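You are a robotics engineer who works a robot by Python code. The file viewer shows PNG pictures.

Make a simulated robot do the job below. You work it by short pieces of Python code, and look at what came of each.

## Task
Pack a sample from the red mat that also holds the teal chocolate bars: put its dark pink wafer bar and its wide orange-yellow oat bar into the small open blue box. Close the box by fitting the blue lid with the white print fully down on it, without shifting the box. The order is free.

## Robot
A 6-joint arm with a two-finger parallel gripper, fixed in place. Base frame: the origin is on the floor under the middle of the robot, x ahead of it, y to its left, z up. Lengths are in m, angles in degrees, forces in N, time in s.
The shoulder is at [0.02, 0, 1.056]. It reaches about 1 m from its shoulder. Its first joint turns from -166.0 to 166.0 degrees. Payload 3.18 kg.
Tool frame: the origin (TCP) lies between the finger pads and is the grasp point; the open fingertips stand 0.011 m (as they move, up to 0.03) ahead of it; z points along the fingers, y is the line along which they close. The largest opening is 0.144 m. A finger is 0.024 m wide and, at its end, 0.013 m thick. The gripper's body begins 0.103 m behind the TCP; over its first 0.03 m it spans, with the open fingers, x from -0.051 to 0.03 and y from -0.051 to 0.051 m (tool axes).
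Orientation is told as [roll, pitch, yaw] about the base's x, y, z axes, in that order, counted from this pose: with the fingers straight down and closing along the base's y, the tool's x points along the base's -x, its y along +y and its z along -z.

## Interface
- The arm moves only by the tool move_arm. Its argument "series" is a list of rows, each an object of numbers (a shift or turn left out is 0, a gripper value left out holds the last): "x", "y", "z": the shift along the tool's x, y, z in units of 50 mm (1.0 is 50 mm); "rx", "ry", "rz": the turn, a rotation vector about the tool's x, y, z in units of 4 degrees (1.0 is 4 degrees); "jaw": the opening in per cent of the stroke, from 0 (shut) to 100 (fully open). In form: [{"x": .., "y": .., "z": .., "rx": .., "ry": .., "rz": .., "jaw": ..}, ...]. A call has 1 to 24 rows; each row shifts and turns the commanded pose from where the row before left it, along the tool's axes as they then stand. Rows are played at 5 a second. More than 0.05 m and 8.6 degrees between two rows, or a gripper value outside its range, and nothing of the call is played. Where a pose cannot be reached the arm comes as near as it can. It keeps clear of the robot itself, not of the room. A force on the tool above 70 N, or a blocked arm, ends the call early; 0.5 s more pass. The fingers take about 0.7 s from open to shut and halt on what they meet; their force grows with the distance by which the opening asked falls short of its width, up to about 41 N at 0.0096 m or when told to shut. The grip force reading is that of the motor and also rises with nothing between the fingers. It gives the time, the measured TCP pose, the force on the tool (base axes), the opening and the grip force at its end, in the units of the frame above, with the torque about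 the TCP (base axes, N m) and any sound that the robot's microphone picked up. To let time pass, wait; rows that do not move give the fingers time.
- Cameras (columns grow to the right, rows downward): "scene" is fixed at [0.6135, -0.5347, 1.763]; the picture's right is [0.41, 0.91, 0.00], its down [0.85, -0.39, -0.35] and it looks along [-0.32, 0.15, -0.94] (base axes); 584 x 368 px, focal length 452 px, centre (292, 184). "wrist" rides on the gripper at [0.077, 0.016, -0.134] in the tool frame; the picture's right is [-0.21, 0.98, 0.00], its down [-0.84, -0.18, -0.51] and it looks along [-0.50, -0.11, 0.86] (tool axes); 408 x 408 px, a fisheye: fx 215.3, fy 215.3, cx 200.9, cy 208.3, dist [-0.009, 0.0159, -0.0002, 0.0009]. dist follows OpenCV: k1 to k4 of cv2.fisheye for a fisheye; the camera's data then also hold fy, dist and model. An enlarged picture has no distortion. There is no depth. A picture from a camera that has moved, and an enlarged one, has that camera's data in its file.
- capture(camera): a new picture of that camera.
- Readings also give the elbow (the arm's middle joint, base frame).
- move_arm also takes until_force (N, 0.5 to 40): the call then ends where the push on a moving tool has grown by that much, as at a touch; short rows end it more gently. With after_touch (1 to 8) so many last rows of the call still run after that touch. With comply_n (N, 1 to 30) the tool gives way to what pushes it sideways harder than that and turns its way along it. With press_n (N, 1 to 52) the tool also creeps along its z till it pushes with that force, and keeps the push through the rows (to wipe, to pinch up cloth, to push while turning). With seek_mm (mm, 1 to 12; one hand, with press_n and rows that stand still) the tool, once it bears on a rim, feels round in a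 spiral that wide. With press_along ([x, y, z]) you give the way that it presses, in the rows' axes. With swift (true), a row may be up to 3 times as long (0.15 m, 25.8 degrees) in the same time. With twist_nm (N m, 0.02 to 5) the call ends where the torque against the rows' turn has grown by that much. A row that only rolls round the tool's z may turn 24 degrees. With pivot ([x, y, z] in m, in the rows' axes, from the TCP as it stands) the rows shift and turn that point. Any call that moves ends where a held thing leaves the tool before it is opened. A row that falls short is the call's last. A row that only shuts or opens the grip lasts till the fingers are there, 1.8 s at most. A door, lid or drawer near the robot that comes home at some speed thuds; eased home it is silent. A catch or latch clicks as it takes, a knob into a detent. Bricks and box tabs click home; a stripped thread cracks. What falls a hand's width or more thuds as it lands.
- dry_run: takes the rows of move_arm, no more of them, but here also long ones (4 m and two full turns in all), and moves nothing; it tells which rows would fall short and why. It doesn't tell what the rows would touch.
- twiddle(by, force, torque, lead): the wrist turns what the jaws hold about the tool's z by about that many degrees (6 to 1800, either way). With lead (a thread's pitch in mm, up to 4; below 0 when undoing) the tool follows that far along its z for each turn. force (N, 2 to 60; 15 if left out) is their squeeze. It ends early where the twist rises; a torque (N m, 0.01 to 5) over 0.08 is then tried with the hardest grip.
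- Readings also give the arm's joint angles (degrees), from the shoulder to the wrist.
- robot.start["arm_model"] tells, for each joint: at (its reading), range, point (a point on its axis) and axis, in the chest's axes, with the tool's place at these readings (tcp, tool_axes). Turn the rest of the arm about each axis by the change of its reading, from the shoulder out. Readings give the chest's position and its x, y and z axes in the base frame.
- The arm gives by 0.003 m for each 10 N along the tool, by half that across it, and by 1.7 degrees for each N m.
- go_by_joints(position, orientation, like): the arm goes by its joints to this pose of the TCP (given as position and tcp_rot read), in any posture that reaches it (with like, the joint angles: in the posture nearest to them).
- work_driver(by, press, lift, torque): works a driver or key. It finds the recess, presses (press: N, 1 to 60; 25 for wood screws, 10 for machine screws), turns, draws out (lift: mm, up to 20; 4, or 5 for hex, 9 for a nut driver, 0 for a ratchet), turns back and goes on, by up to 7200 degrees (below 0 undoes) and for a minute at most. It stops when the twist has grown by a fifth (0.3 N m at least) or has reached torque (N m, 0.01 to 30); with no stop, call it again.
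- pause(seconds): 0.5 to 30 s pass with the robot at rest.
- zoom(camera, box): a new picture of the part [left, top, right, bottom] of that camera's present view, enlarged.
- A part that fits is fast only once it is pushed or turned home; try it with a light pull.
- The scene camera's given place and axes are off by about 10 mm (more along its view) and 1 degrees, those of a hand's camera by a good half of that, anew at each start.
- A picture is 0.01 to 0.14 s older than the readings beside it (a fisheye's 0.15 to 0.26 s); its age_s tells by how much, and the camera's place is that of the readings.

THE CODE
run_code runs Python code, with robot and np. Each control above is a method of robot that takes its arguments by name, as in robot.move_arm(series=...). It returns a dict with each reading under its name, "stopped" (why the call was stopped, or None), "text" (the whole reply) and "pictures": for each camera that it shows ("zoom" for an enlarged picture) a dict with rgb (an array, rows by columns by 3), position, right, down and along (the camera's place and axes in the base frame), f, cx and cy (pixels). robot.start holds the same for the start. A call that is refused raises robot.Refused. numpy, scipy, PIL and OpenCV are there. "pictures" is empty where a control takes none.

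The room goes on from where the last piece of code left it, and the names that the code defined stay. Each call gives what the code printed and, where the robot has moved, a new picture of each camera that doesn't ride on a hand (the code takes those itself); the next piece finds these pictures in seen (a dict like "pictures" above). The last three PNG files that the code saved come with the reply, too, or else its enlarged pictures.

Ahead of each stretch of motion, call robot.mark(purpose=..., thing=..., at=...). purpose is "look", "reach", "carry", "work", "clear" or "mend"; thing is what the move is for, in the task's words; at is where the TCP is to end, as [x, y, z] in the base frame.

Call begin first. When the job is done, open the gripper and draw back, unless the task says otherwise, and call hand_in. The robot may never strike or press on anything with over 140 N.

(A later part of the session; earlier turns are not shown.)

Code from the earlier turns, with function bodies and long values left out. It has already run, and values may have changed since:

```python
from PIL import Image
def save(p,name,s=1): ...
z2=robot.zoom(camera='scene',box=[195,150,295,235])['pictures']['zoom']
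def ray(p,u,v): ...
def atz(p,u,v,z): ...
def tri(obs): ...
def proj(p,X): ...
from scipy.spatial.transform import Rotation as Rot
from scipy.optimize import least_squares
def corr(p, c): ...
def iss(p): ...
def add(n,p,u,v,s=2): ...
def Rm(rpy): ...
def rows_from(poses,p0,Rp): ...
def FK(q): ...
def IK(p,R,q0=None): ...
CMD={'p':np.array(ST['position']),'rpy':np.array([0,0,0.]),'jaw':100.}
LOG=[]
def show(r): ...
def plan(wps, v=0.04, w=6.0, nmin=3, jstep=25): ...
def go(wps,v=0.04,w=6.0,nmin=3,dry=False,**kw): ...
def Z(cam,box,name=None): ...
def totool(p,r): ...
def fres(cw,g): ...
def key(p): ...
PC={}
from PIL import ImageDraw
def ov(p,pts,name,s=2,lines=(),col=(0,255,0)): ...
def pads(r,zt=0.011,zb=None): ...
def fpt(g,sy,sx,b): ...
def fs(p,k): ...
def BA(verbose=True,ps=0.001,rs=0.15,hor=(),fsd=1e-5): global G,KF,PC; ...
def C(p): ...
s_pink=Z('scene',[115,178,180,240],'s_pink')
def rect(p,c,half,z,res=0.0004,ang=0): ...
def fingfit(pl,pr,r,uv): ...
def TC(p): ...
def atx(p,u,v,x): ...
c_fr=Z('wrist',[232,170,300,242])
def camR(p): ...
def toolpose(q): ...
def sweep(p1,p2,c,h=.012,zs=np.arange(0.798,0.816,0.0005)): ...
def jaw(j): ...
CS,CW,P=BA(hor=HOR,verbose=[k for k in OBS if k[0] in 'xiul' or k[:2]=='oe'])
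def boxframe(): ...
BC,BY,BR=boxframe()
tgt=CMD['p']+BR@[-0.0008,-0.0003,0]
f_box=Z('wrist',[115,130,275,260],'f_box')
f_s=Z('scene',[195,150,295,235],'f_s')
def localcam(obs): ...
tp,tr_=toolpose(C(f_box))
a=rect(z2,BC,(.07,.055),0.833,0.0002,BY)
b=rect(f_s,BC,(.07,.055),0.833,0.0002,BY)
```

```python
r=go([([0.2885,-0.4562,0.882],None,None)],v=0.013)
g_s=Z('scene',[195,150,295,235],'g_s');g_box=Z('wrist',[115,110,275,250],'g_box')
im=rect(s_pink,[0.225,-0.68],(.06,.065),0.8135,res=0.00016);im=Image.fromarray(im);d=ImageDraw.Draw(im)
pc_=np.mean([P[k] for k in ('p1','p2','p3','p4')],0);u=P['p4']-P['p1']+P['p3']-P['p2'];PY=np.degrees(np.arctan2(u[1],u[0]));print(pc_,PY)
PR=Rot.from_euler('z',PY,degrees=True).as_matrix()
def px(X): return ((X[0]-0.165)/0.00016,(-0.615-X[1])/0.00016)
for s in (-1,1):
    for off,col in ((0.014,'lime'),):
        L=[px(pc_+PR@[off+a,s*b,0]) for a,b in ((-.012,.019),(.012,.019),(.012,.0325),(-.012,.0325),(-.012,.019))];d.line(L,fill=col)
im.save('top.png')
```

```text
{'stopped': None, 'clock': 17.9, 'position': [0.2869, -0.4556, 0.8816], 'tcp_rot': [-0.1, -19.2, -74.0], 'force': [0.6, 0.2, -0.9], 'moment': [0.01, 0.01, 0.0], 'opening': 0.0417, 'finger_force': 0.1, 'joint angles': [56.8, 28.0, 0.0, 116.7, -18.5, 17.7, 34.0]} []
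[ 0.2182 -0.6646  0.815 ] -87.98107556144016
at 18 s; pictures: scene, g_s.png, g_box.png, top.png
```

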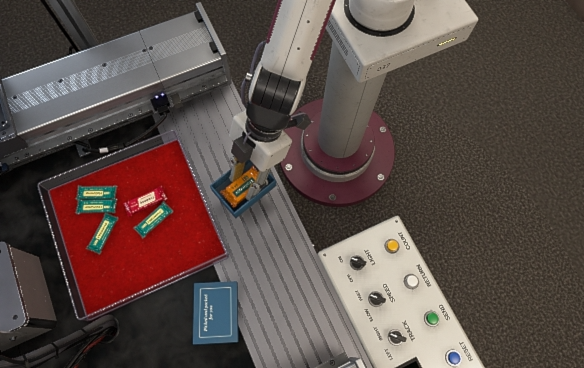

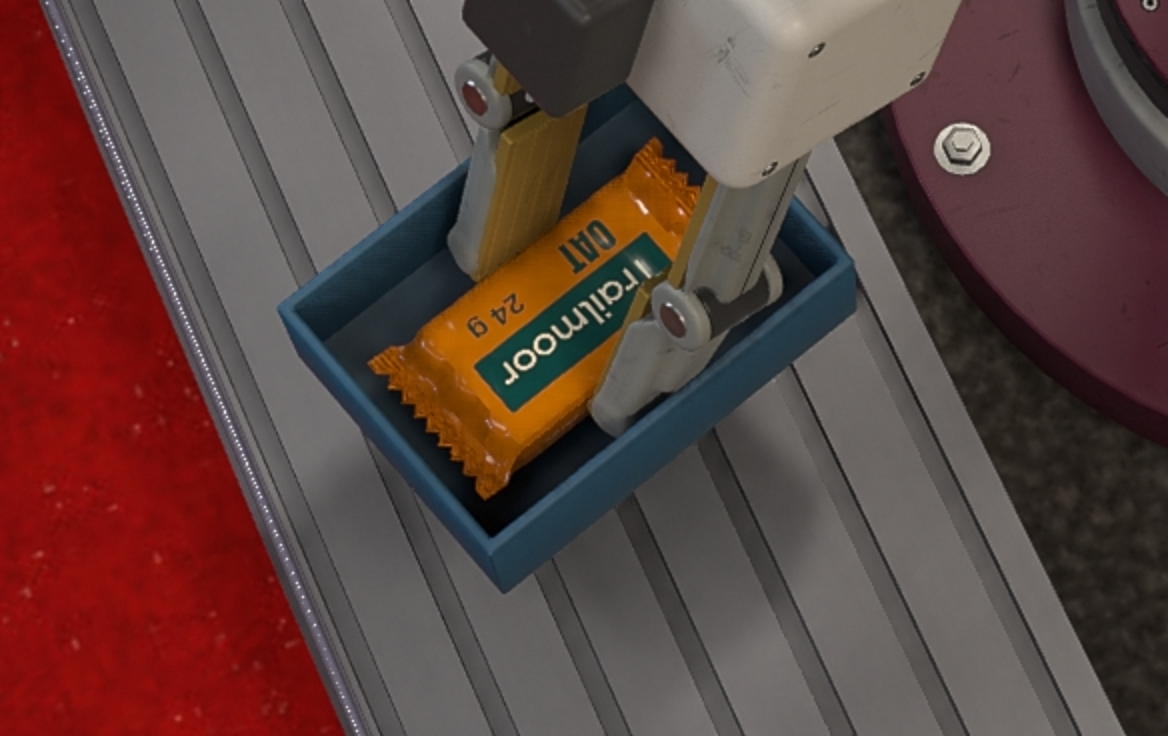

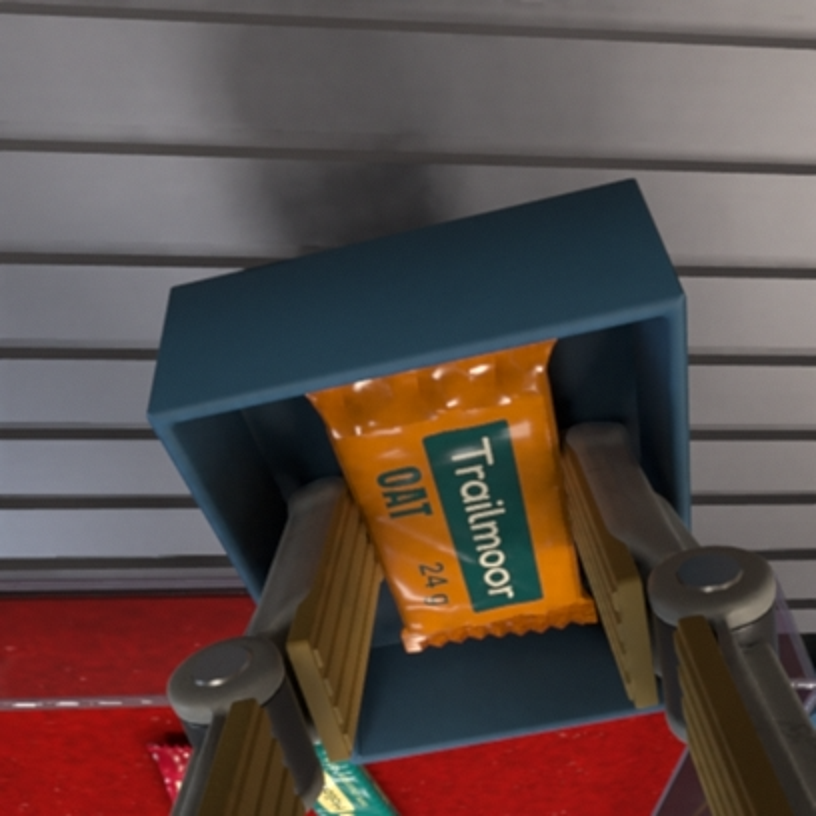

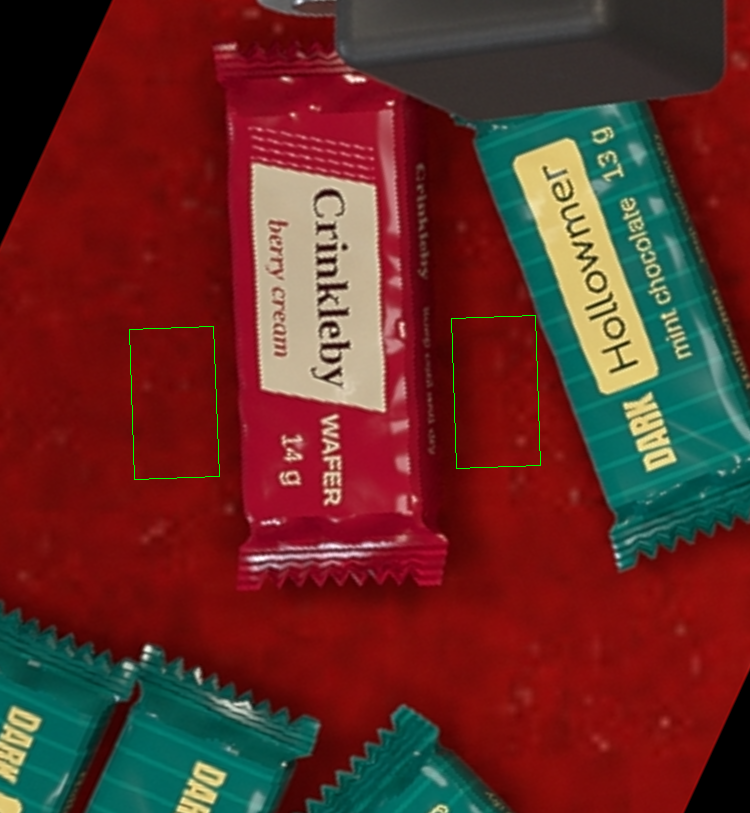

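```python
for a,b in (((692,205),(686,294)),((138,330),(147,417)),((422,355),(422,439))):
    o,d=ray(TC(f_box),a[0]/2,a[1]/2);print(proj(TC(g_box),o+d*0.15)*2,b)
robot.mark(purpose='mend',thing='small open blue box',at=[0.2886,-0.4562,0.8378])
keep=dict(CMD)
r=go([([0.2886,-0.4562,0.8378],None,None)],v=0.009,until_force=3)
h_s=Z('scene',[195,150,295,235],'h_s');h_box=Z('wrist',[115,130,275,260],'h_box')
def cmpbox(p,name='cmp.png',z=0.833):
    a=rect(z2,BC,(.07,.055),z,0.0002,BY);b=rect(p,BC,(.07,.055),z,0.0002,BY)
    Image.fromarray(np.hstack([b,np.clip(128+3*(b.astype(int)-a),0,255).astype(np.uint8)])).save(name)
cmpbox(h_s)
```

```text
[[684.7286 293.1674]] (686, 294)
[[147.2061 414.4495]] (147, 417)
[[422.7592 438.7059]] (422, 439)
{'stopped': "stopped in row 7: the force on the tool changed by as much as was asked; the commanded pose now lies on the row's line, as far along as the tool got", 'clock': 20.8, 'position': [0.2877, -0.4562, 0.8375], 'tcp_rot': [0.0, -19.2, -74.0], 'force': [-0.7, -0.4, 0.7], 'moment': [0.02, -0.01, -0.03], 'opening': 0.0417, 'finger_force': 0.0, 'joint angles': [56.8, 33.3, 0.0, 117.7, -27.6, 12.0, 43.5]} []
clock: 20.8
position: [0.2877, -0.4562, 0.8375]
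tcp_rot: [0.0, -19.2, -74.0]
force: [-0.7, -0.4, 0.7]
moment: [0.02, -0.01, -0.03]
opening: 0.0417
finger_force: 0.0
joint angles: [56.8, 33.3, 0.0, 117.7, -27.6, 12.0, 43.5]
elbow: [0.1588, -0.2076, 1.3653]
joints allow a turn about the tool's z of: [130.0, -220.0]
chest position: [0.0, -0.0008, 1.0565]
chest axes: [[1.0, 0.0, 0.0], [0.0, 1.0, 0.0], [0.0, 0.0, 1.0]]
stopped in row 7: the force on the tool changed by as much as was asked; the commanded pose now lies on the row's line, as far along as the tool got
at 21 s; pictures: scene, h_s.png, h_box.png, cmp.png
```

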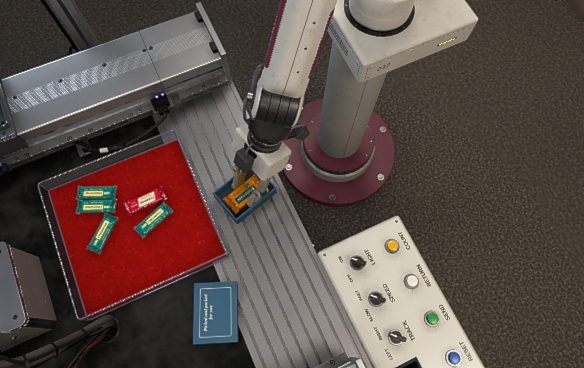

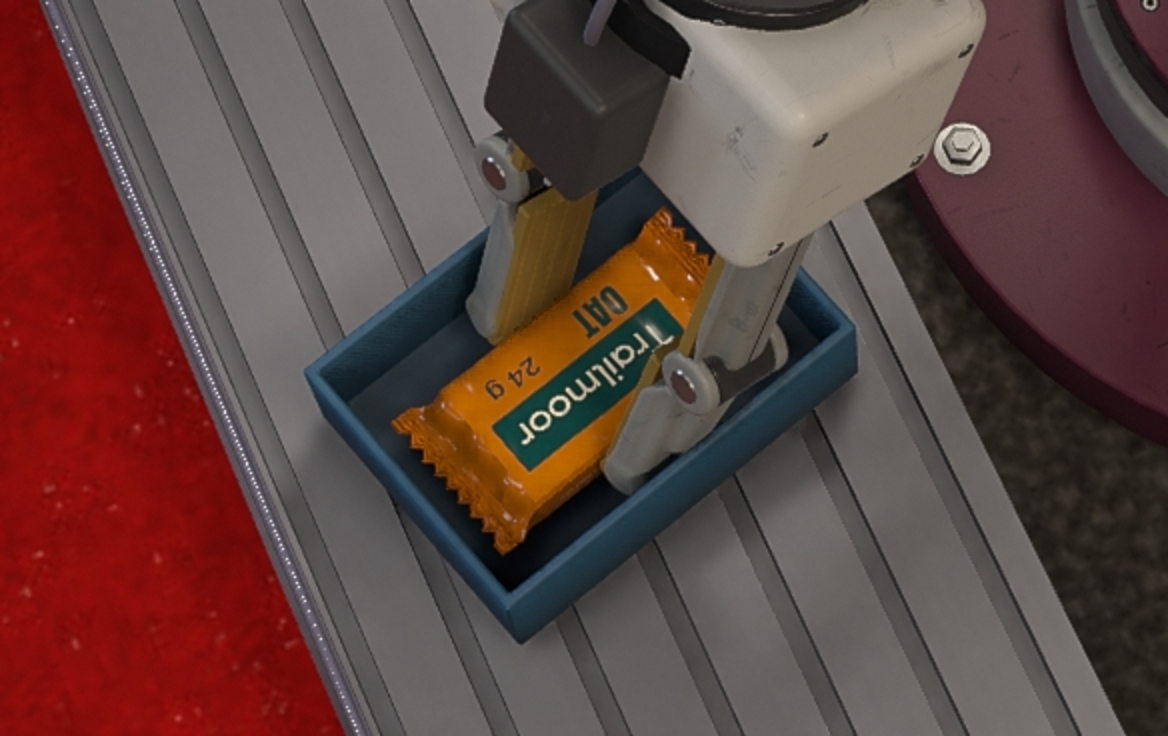

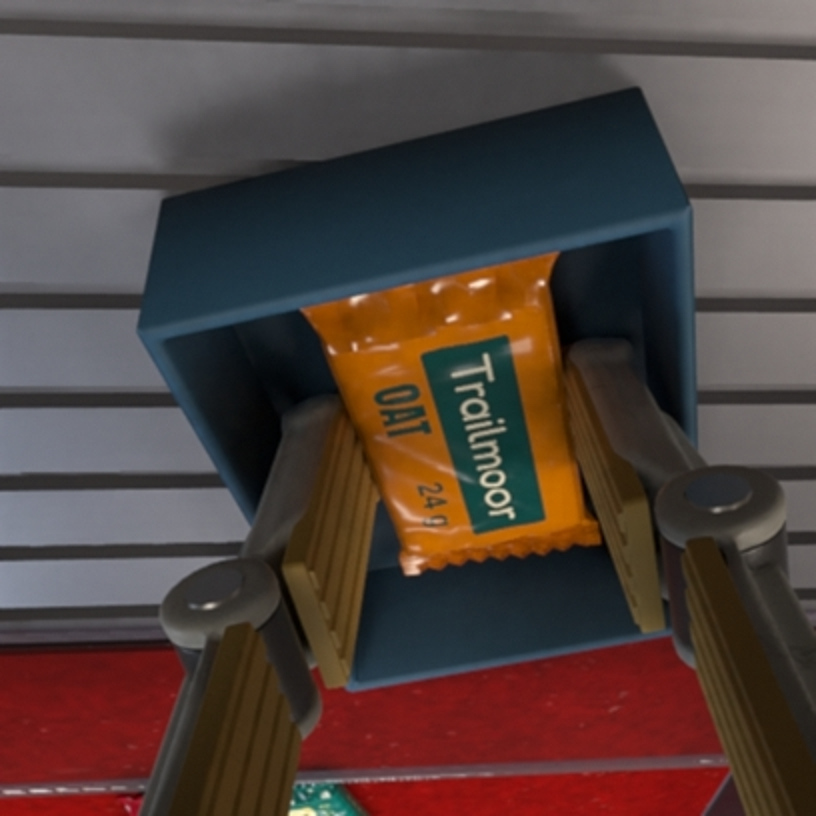

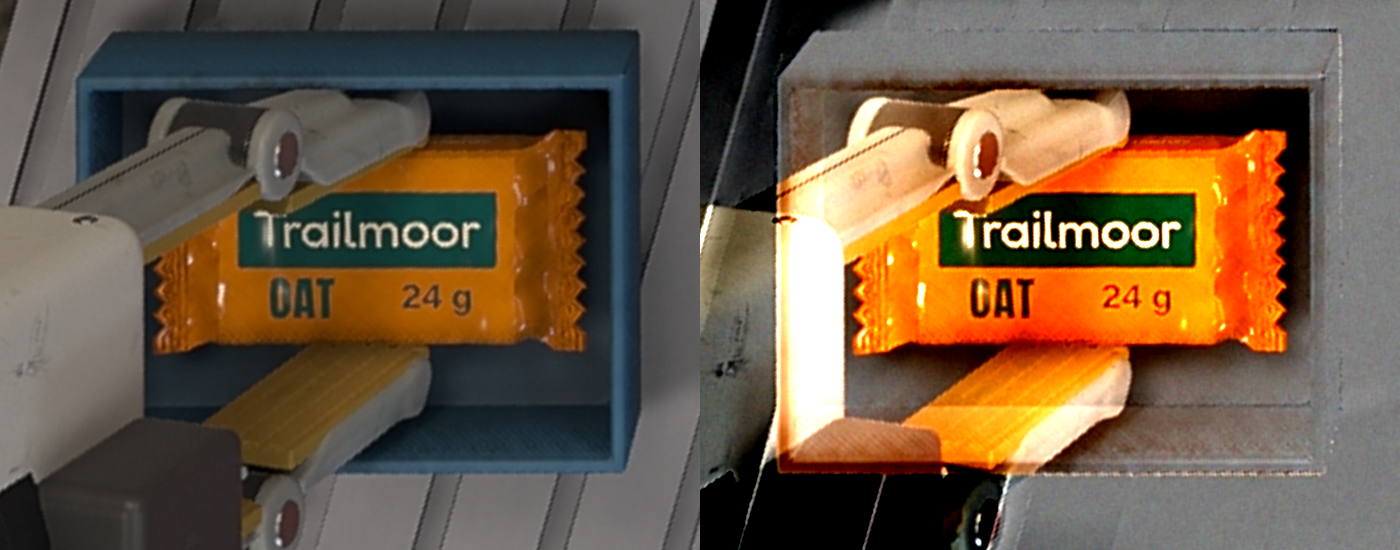

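```python
CMD['p']=np.array([0.2886,-0.4562,0.8378]);CMD['rpy']=np.array([0,-19.5,-73.9])
robot.mark(purpose='mend',thing='wide orange-yellow oat bar',at=[0.2886,-0.4562,0.846])
r=jaw(26.3)
r=go([([0.2886,-0.4562,0.8460],None,None)],v=0.005)
h_s=Z('scene',[195,150,295,235],'h_s');h_box=Z('wrist',[115,130,275,260],'h_box');cmpbox(h_s)
```

```text
{'stopped': None, 'clock': 21.6, 'position': [0.2877, -0.4562, 0.8377], 'tcp_rot': [0.0, -19.2, -74.0], 'force': [-0.6, 0.0, 0.3], 'moment': [0.03, -0.04, 0.0], 'opening': 0.0399, 'finger_force': 7.4, 'joint angles': [56.8, 33.2, 0.0, 117.7, -27.5, 12.0, 43.3]} []
{'stopped': None, 'clock': 22.7, 'position': [0.2869, -0.4565, 0.8446], 'tcp_rot': [-0.1, -19.2, -74.0], 'force': [0.2, 0.5, -0.9], 'moment': [0.01, 0.02, 0.01], 'opening': 0.0399, 'finger_force': 7.9, 'joint angles': [56.9, 32.3, 0.0, 117.5, -25.2, 13.0, 40.8]} []
at 23 s; pictures: scene, h_s.png, h_box.png, cmp.png
```

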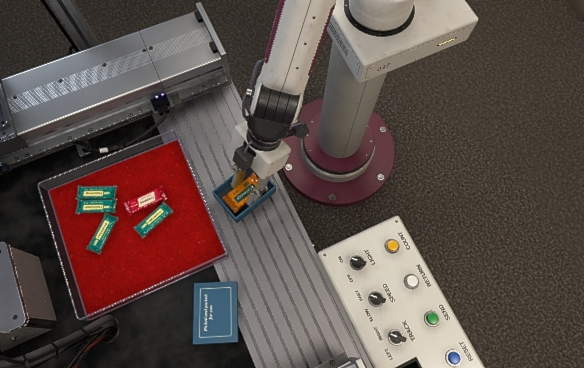

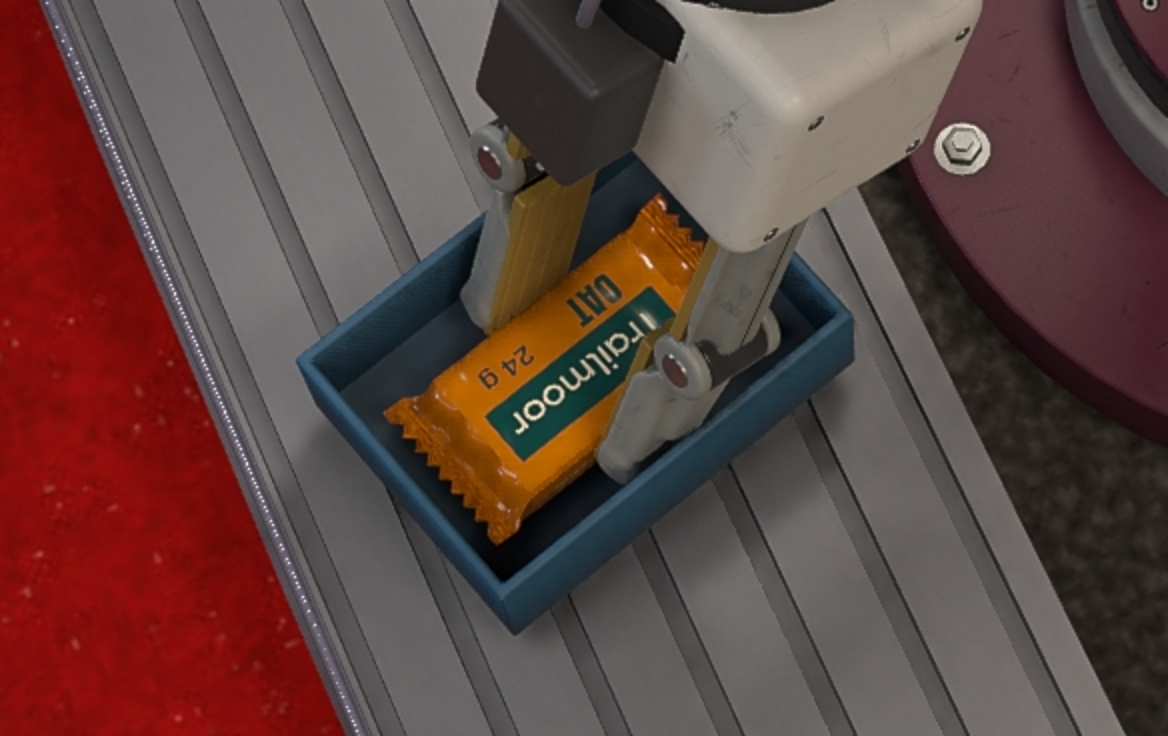

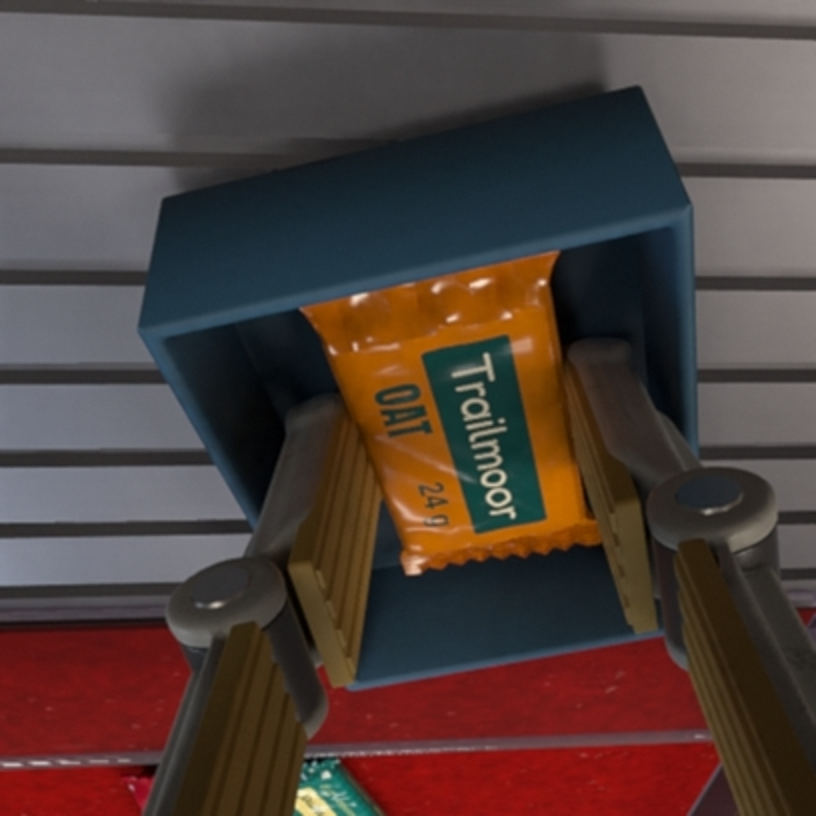

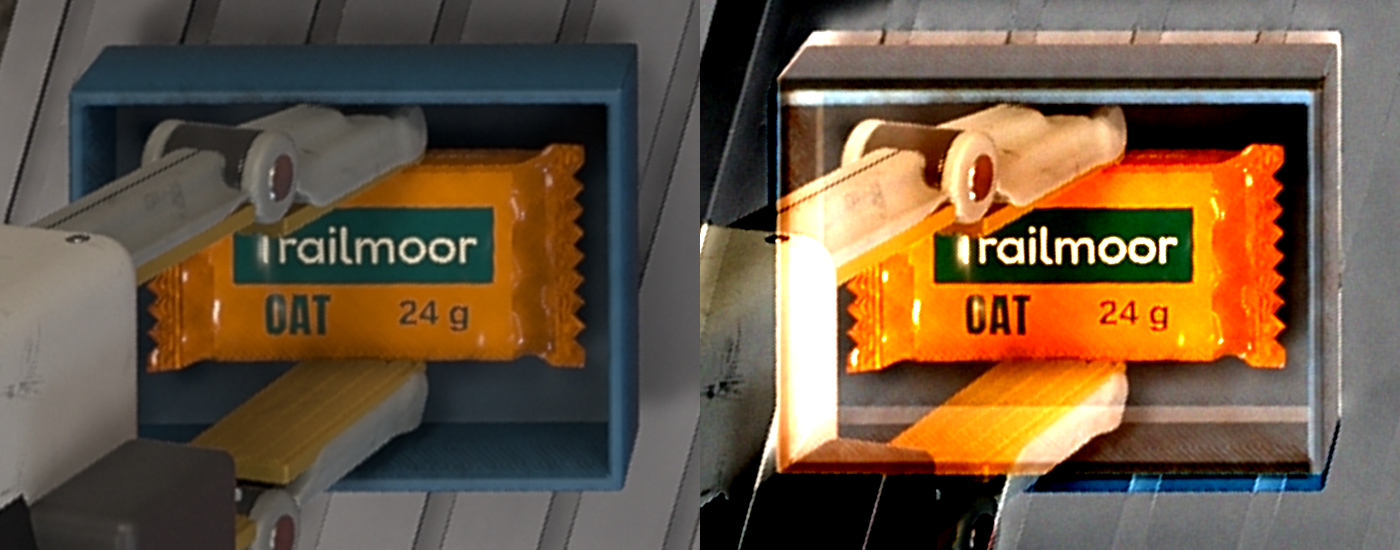

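```python
robot.mark(purpose='mend',thing='small open blue box',at=[0.2886,-0.4562,0.8385])
r=go([([0.2886,-0.4562,0.8383],None,None)],v=0.005)
r=jaw(23.3)
import time;time.sleep(0.4)
i_s=Z('scene',[195,150,295,235]);i_box=Z('wrist',[115,130,275,260],'i_box');cmpbox(i_s)
Image.fromarray(np.clip(128+4*(i_box['rgb'].astype(int)-h_box['rgb']),0,255).astype(np.uint8)).resize((816,816),Image.BICUBIC).save('d.png')
```

```text
{'stopped': None, 'clock': 23.7, 'position': [0.288, -0.456, 0.8379], 'tcp_rot': [0.0, -19.2, -74.0], 'force': [0.6, 1.1, 0.1], 'moment': [0.01, 0.02, 0.01], 'opening': 0.0399, 'finger_force': 7.2, 'joint angles': [56.8, 33.1, 0.0, 117.7, -27.3, 12.1, 43.1]} []
{'stopped': None, 'clock': 24.5, 'position': [0.2881, -0.4561, 0.8378], 'tcp_rot': [0.0, -19.2, -74.0], 'force': [0.2, -0.2, 0.2], 'moment': [0.0, -0.01, 0.0], 'opening': 0.0399, 'finger_force': 22.5, 'joint angles': [56.8, 33.1, 0.0, 117.6, -27.3, 12.1, 43.1]} []
at 25 s; pictures: scene, i_box.png, cmp.png, d.png
```

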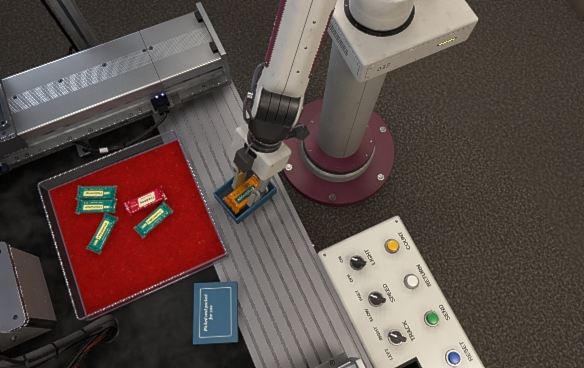

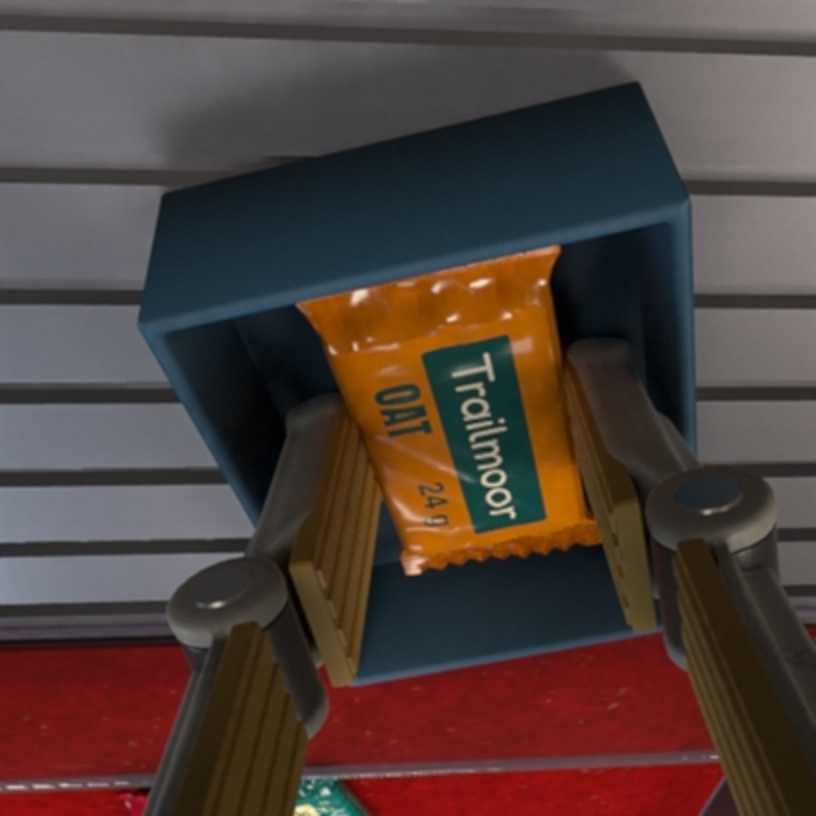

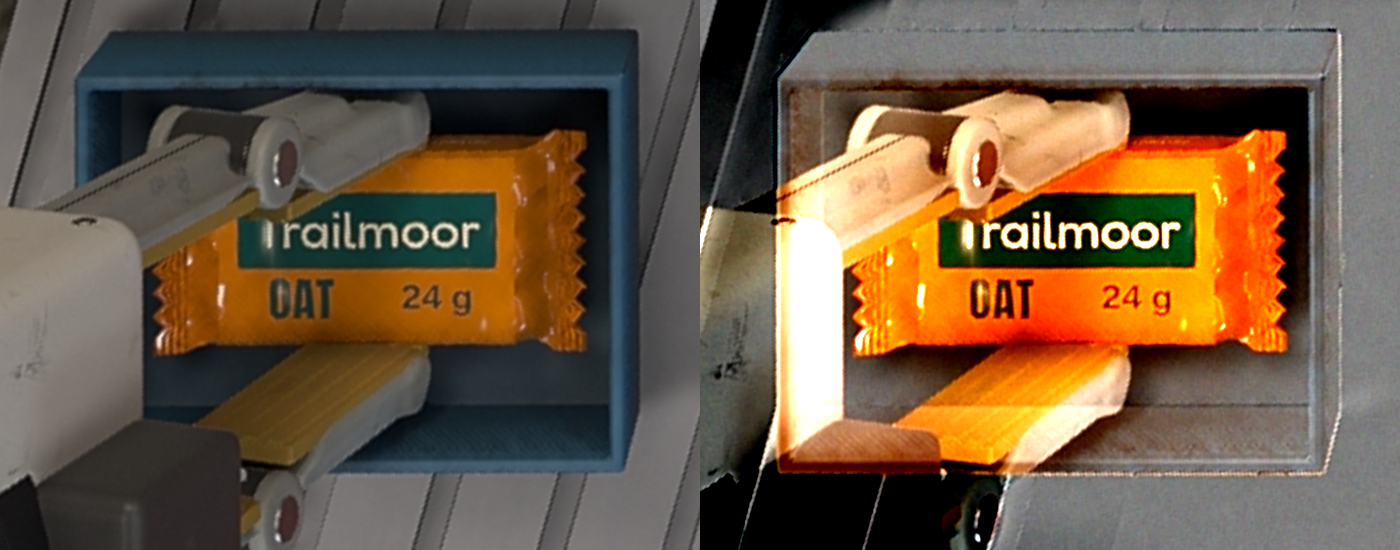

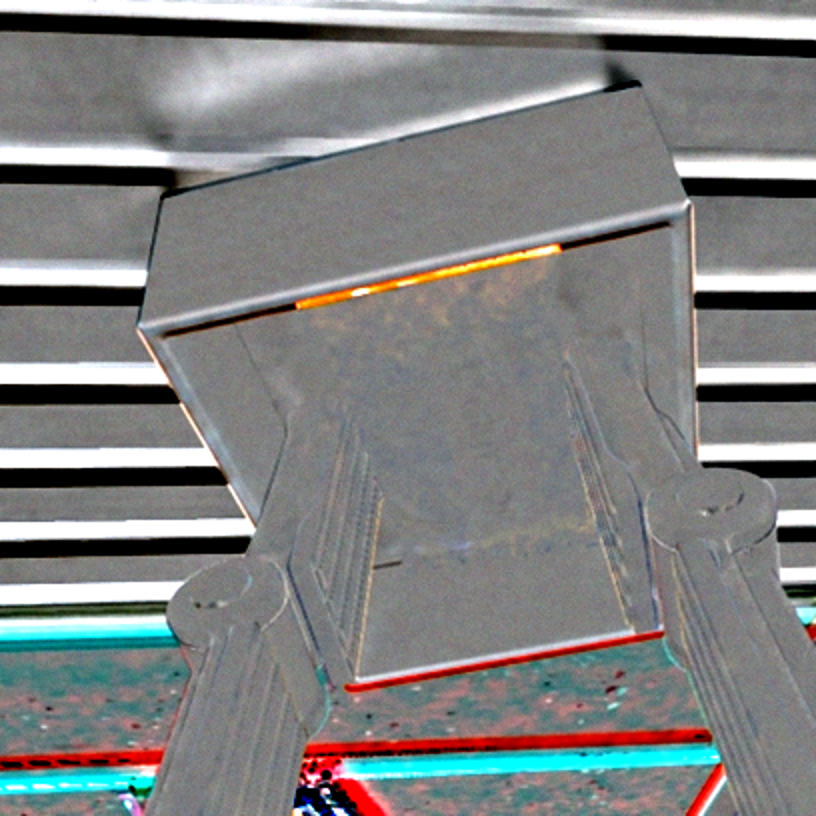

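```python
robot.mark(purpose='mend',thing='wide orange-yellow oat bar',at=[0.2892,-0.456,0.8475])
r=go([([0.2892,-0.4560,0.8475],None,None)],v=0.005)
h_s=Z('scene',[195,150,295,235]);h_box=Z('wrist',[115,130,275,260],'h_box');cmpbox(h_s)
```

```text
{'stopped': None, 'clock': 25.6, 'position': [0.2882, -0.4564, 0.8488], 'tcp_rot': [0.0, -19.2, -74.0], 'force': [0.1, -1.0, 0.0], 'moment': [0.0, -0.03, -0.01], 'opening': 0.0399, 'finger_force': 22.1, 'joint angles': [56.8, 32.1, 0.0, 117.5, -24.9, 13.2, 40.6]} []
at 26 s; pictures: scene, h_box.png, cmp.png
```

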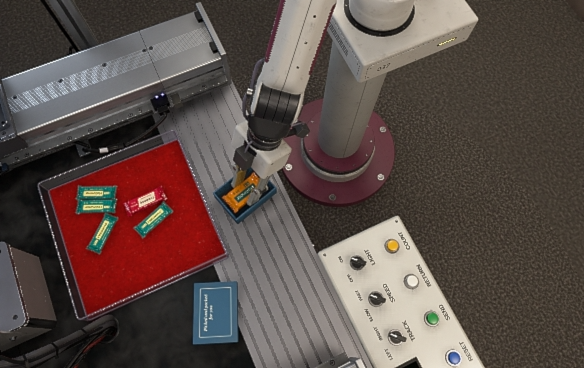

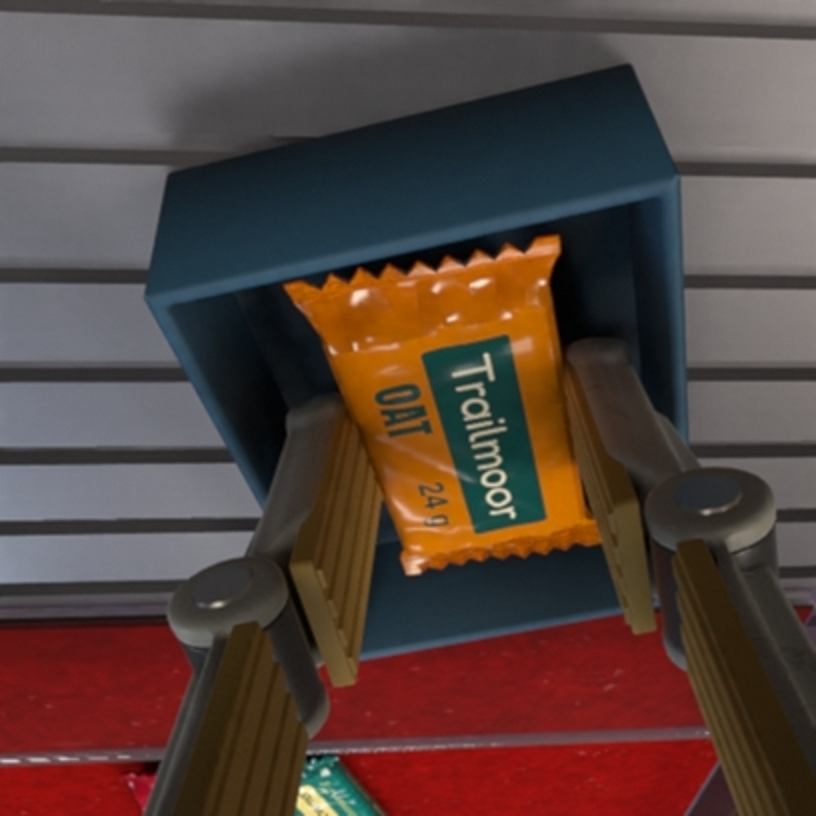

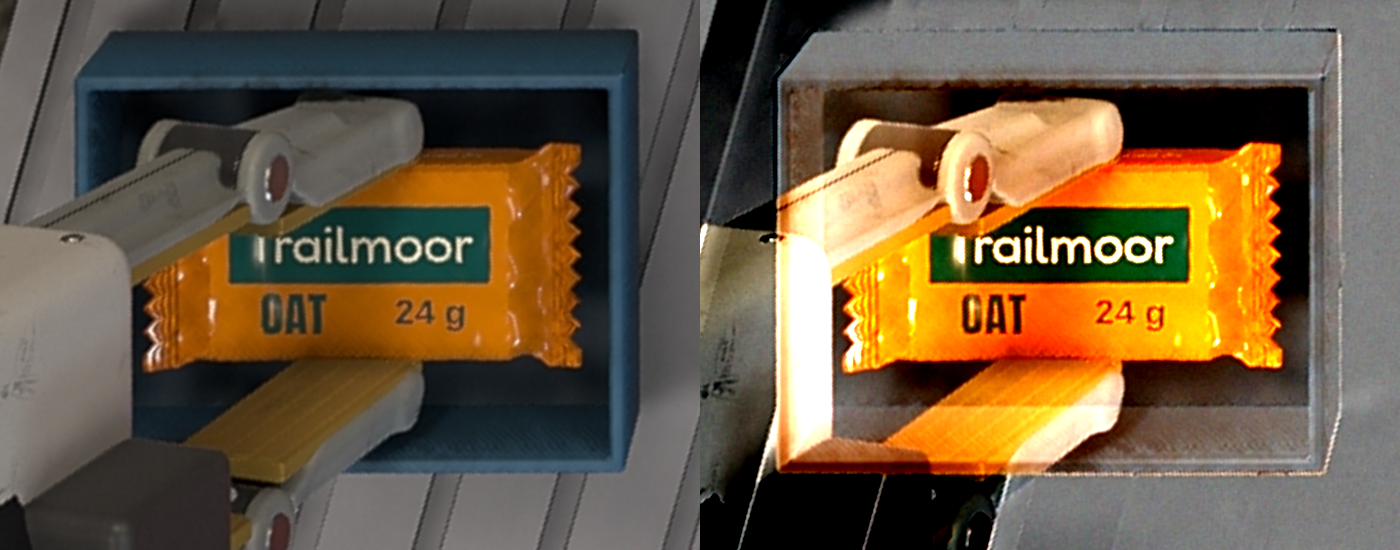

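```python
robot.mark(purpose='clear',thing='wide orange-yellow oat bar',at=[0.2892,-0.456,0.885])
r=jaw(28.8)
time.sleep(0.4)
h_s=Z('scene',[195,150,295,235]);h_box=Z('wrist',[115,130,275,260],'h_box');cmpbox(h_s)
```

```text
{'stopped': None, 'clock': 26.4, 'position': [0.2884, -0.4559, 0.8478], 'tcp_rot': [-0.1, -19.2, -74.0], 'force': [0.1, 0.1, -0.1], 'moment': [0.0, 0.0, -0.01], 'opening': 0.0527, 'finger_force': 0.0, 'joint angles': [56.7, 32.2, 0.0, 117.3, -24.8, 13.3, 40.6]} []
at 26 s; pictures: scene, h_box.png, cmp.png
```

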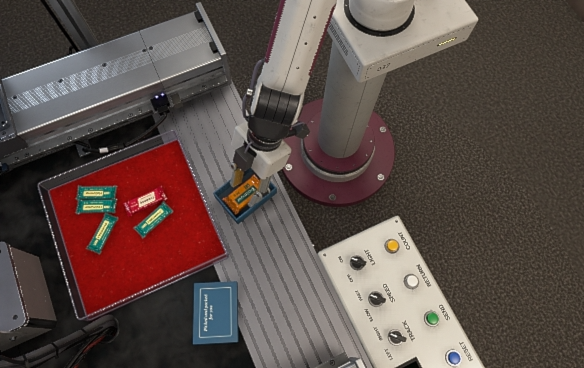

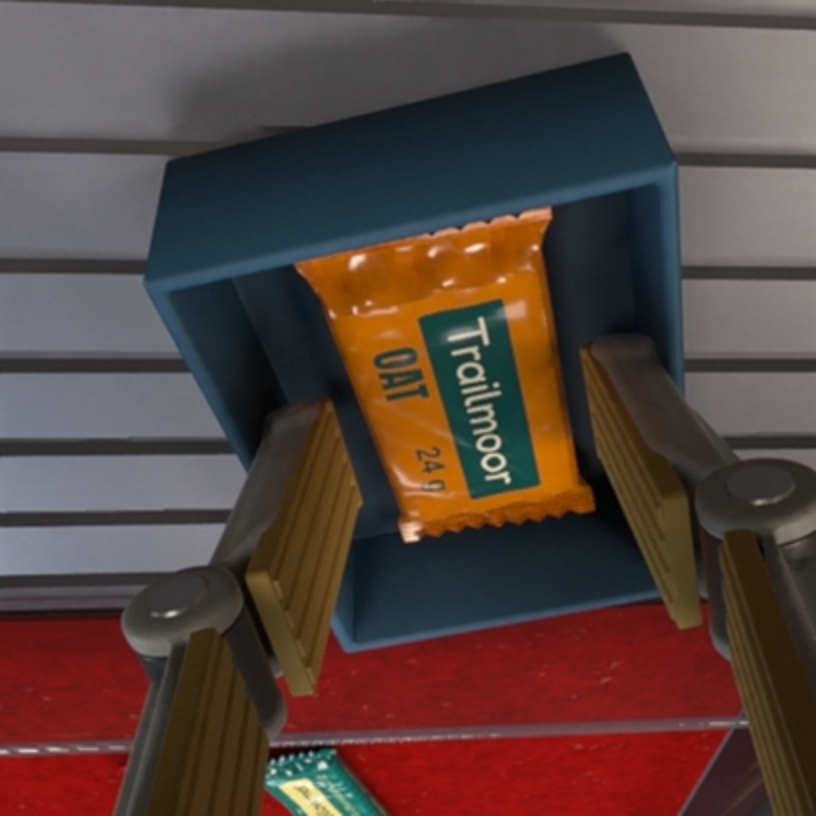

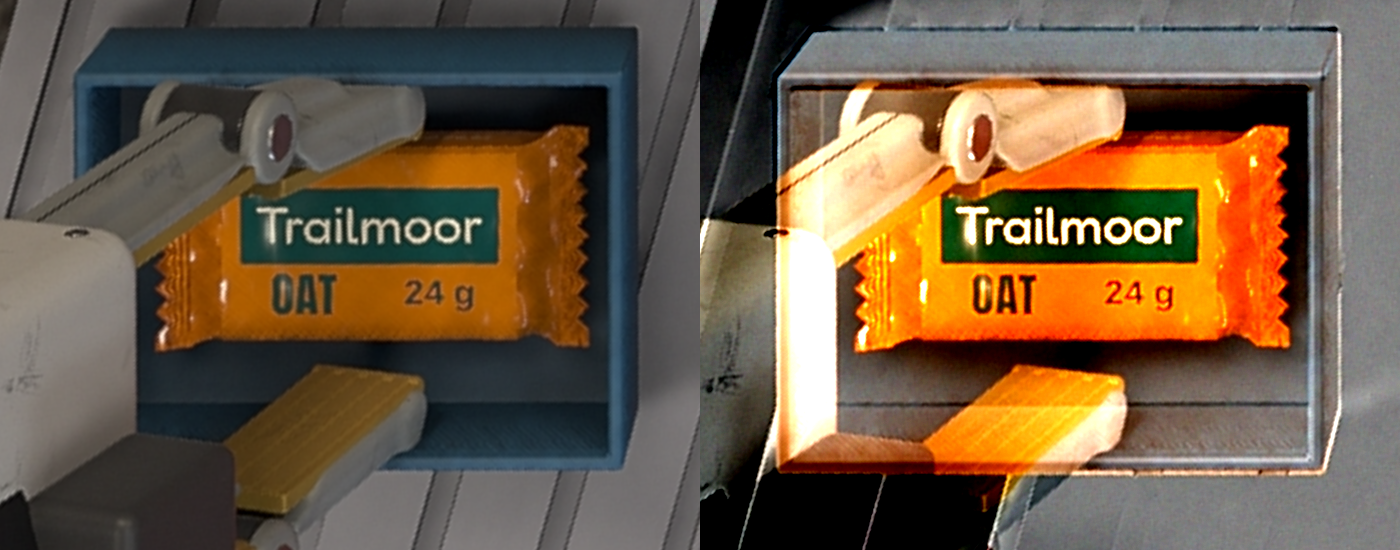

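```python
print(LOG[-1]['text'])
r=jaw(30.0)
time.sleep(0.4)
h_s=Z('scene',[195,150,295,235]);h_box=Z('wrist',[115,130,275,260],'h_box');cmpbox(h_s)
```

```text
clock: 26.4
position: [0.2884, -0.4559, 0.8478]
tcp_rot: [-0.1, -19.2, -74.0]
force: [0.1, 0.1, -0.1]
mean force: [0.21, 0.1, -0.18]
moment: [0.0, 0.0, -0.01]
opening: 0.0527
finger_force: 0.0
joint angles: [56.7, 32.2, 0.0, 117.3, -24.8, 13.3, 40.6]
elbow: [0.153, -0.201, 1.3695]
joints allow a turn about the tool's z of: [130.0, -210.0]
chest position: [0.0, -0.0008, 1.0565]
chest axes: [[1.0, 0.0, 0.0], [0.0, 1.0, 0.0], [0.0, 0.0, 1.0]]
{'stopped': None, 'clock': 26.8, 'position': [0.2885, -0.4559, 0.8478], 'tcp_rot': [-0.1, -19.2, -74.0], 'force': [-0.4, -0.2, -0.1], 'moment': [0.05, 0.0, 0.01], 'opening': 0.0428, 'finger_force': 0.1, 'joint angles': [56.7, 32.2, 0.0, 117.3, -24.8, 13.3, 40.6]} []
at 27 s; pictures: scene, h_box.png, cmp.png
```

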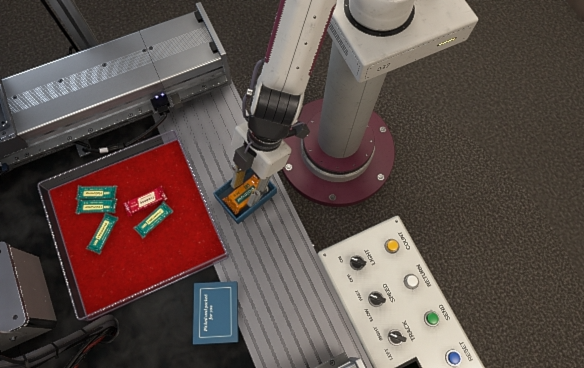

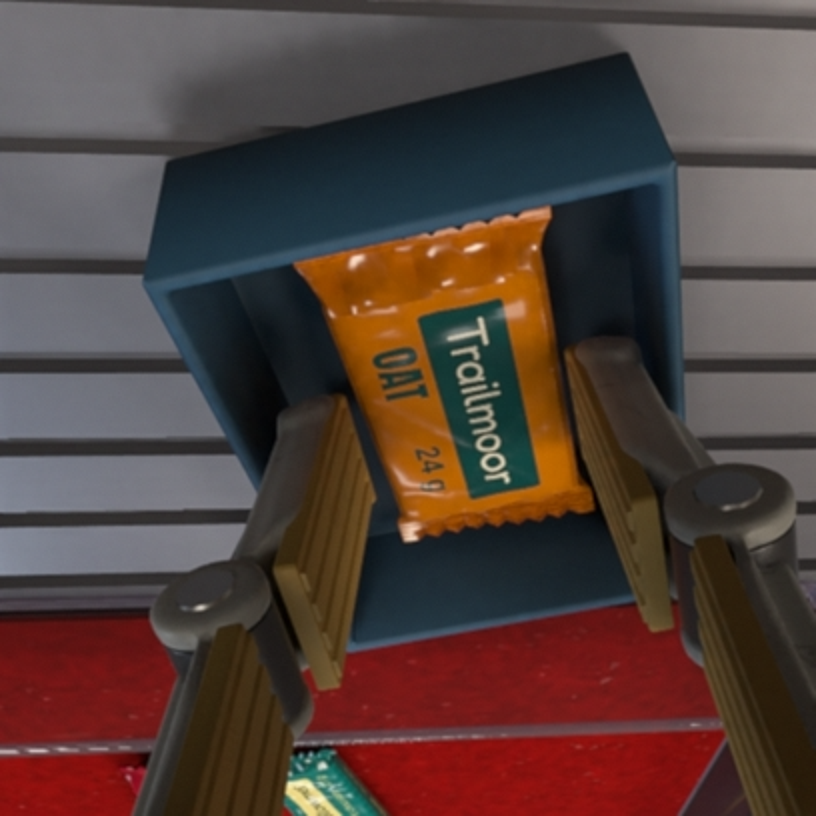

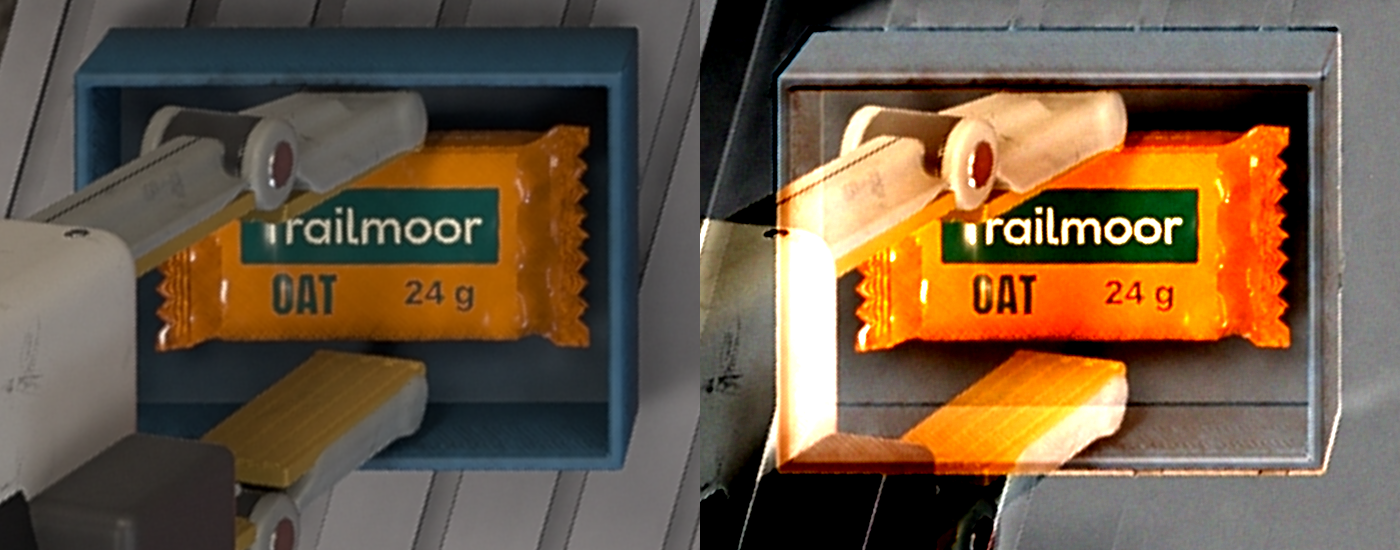

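```python
r=go([([0.2897,-0.4560,0.853],None,30),([0.2897,-0.4560,0.862],None,26.5),([0.289,-0.458,0.880],None,26.5)],v=0.009)
h_s=Z('scene',[195,150,295,235]);cmpbox(h_s)
```

```text
{'stopped': None, 'clock': 28.4, 'position': [0.2885, -0.4582, 0.8801], 'tcp_rot': [0.0, -19.2, -74.0], 'force': [-0.5, 0.6, -0.4], 'moment': [0.01, 0.0, -0.01], 'opening': 0.0376, 'finger_force': 0.0, 'joint angles': [56.9, 28.5, 0.0, 116.2, -18.3, 17.7, 33.8]} []
at 28 s; pictures: scene, cmp.png
```

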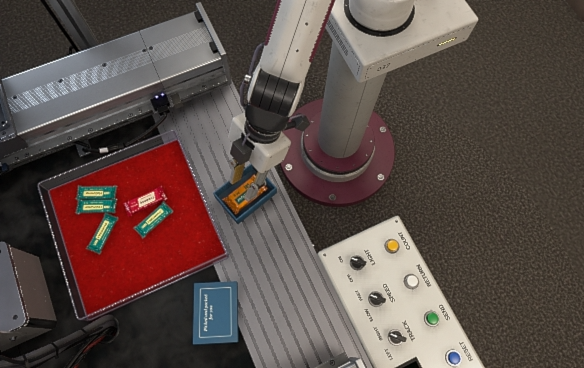

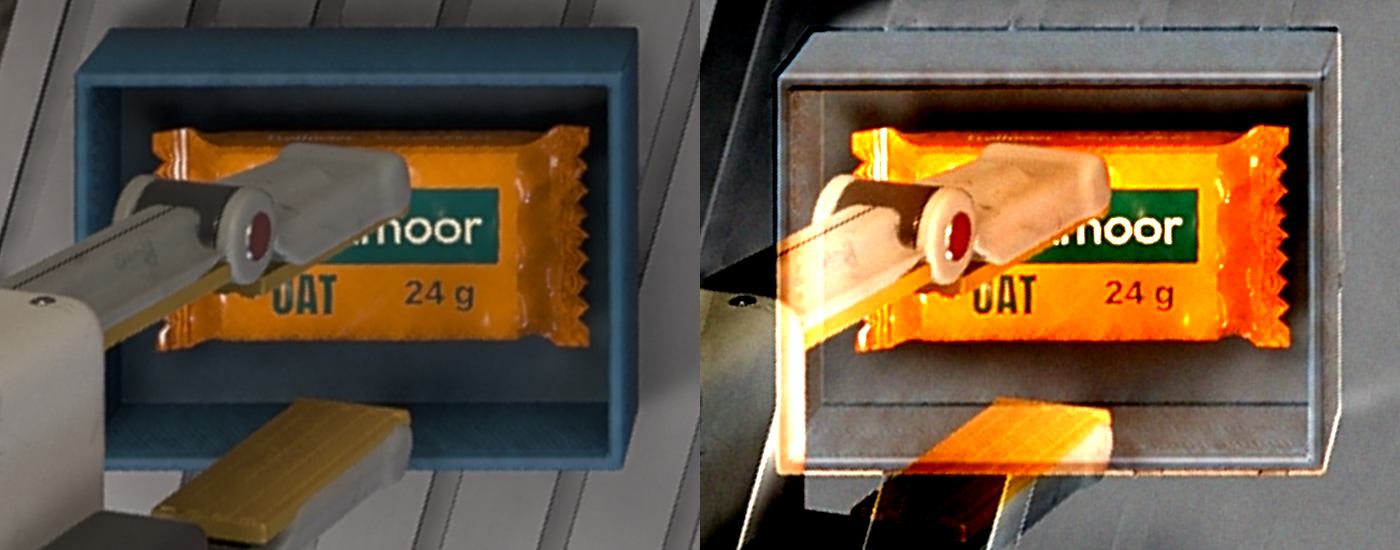

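```python
robot.mark(purpose='reach',thing='dark pink wafer bar',at=[0.2184,-0.6764,0.8386])
r=go([([0.268,-0.53,0.902],[0,-16.5,-78.5],None),([0.228,-0.645,0.893],[0,-11,-86.5],None),([0.2184,-0.6755,0.864],[0,-10,-88],None)],v=0.035)
if r:
    j_p=Z('wrist',[145,120,275,250]);ov(j_p,np.array([P[k] for k in P if k[0]=='p']),'j_p.png',2)
    j_s=Z('scene',[195,150,295,235],'j_s')
```

```text
{'stopped': None, 'clock': 30.7, 'position': [0.218, -0.6763, 0.8644], 'tcp_rot': [0.1, -9.9, -87.8], 'force': [0.4, -0.1, -0.3], 'moment': [0.01, -0.04, 0.02], 'opening': 0.0376, 'finger_force': 0.1, 'joint angles': [72.9, 55.2, 0.0, 62.5, -3.0, 52.8, 16.6]} []
at 31 s; pictures: scene, j_p.png, j_s.png
```

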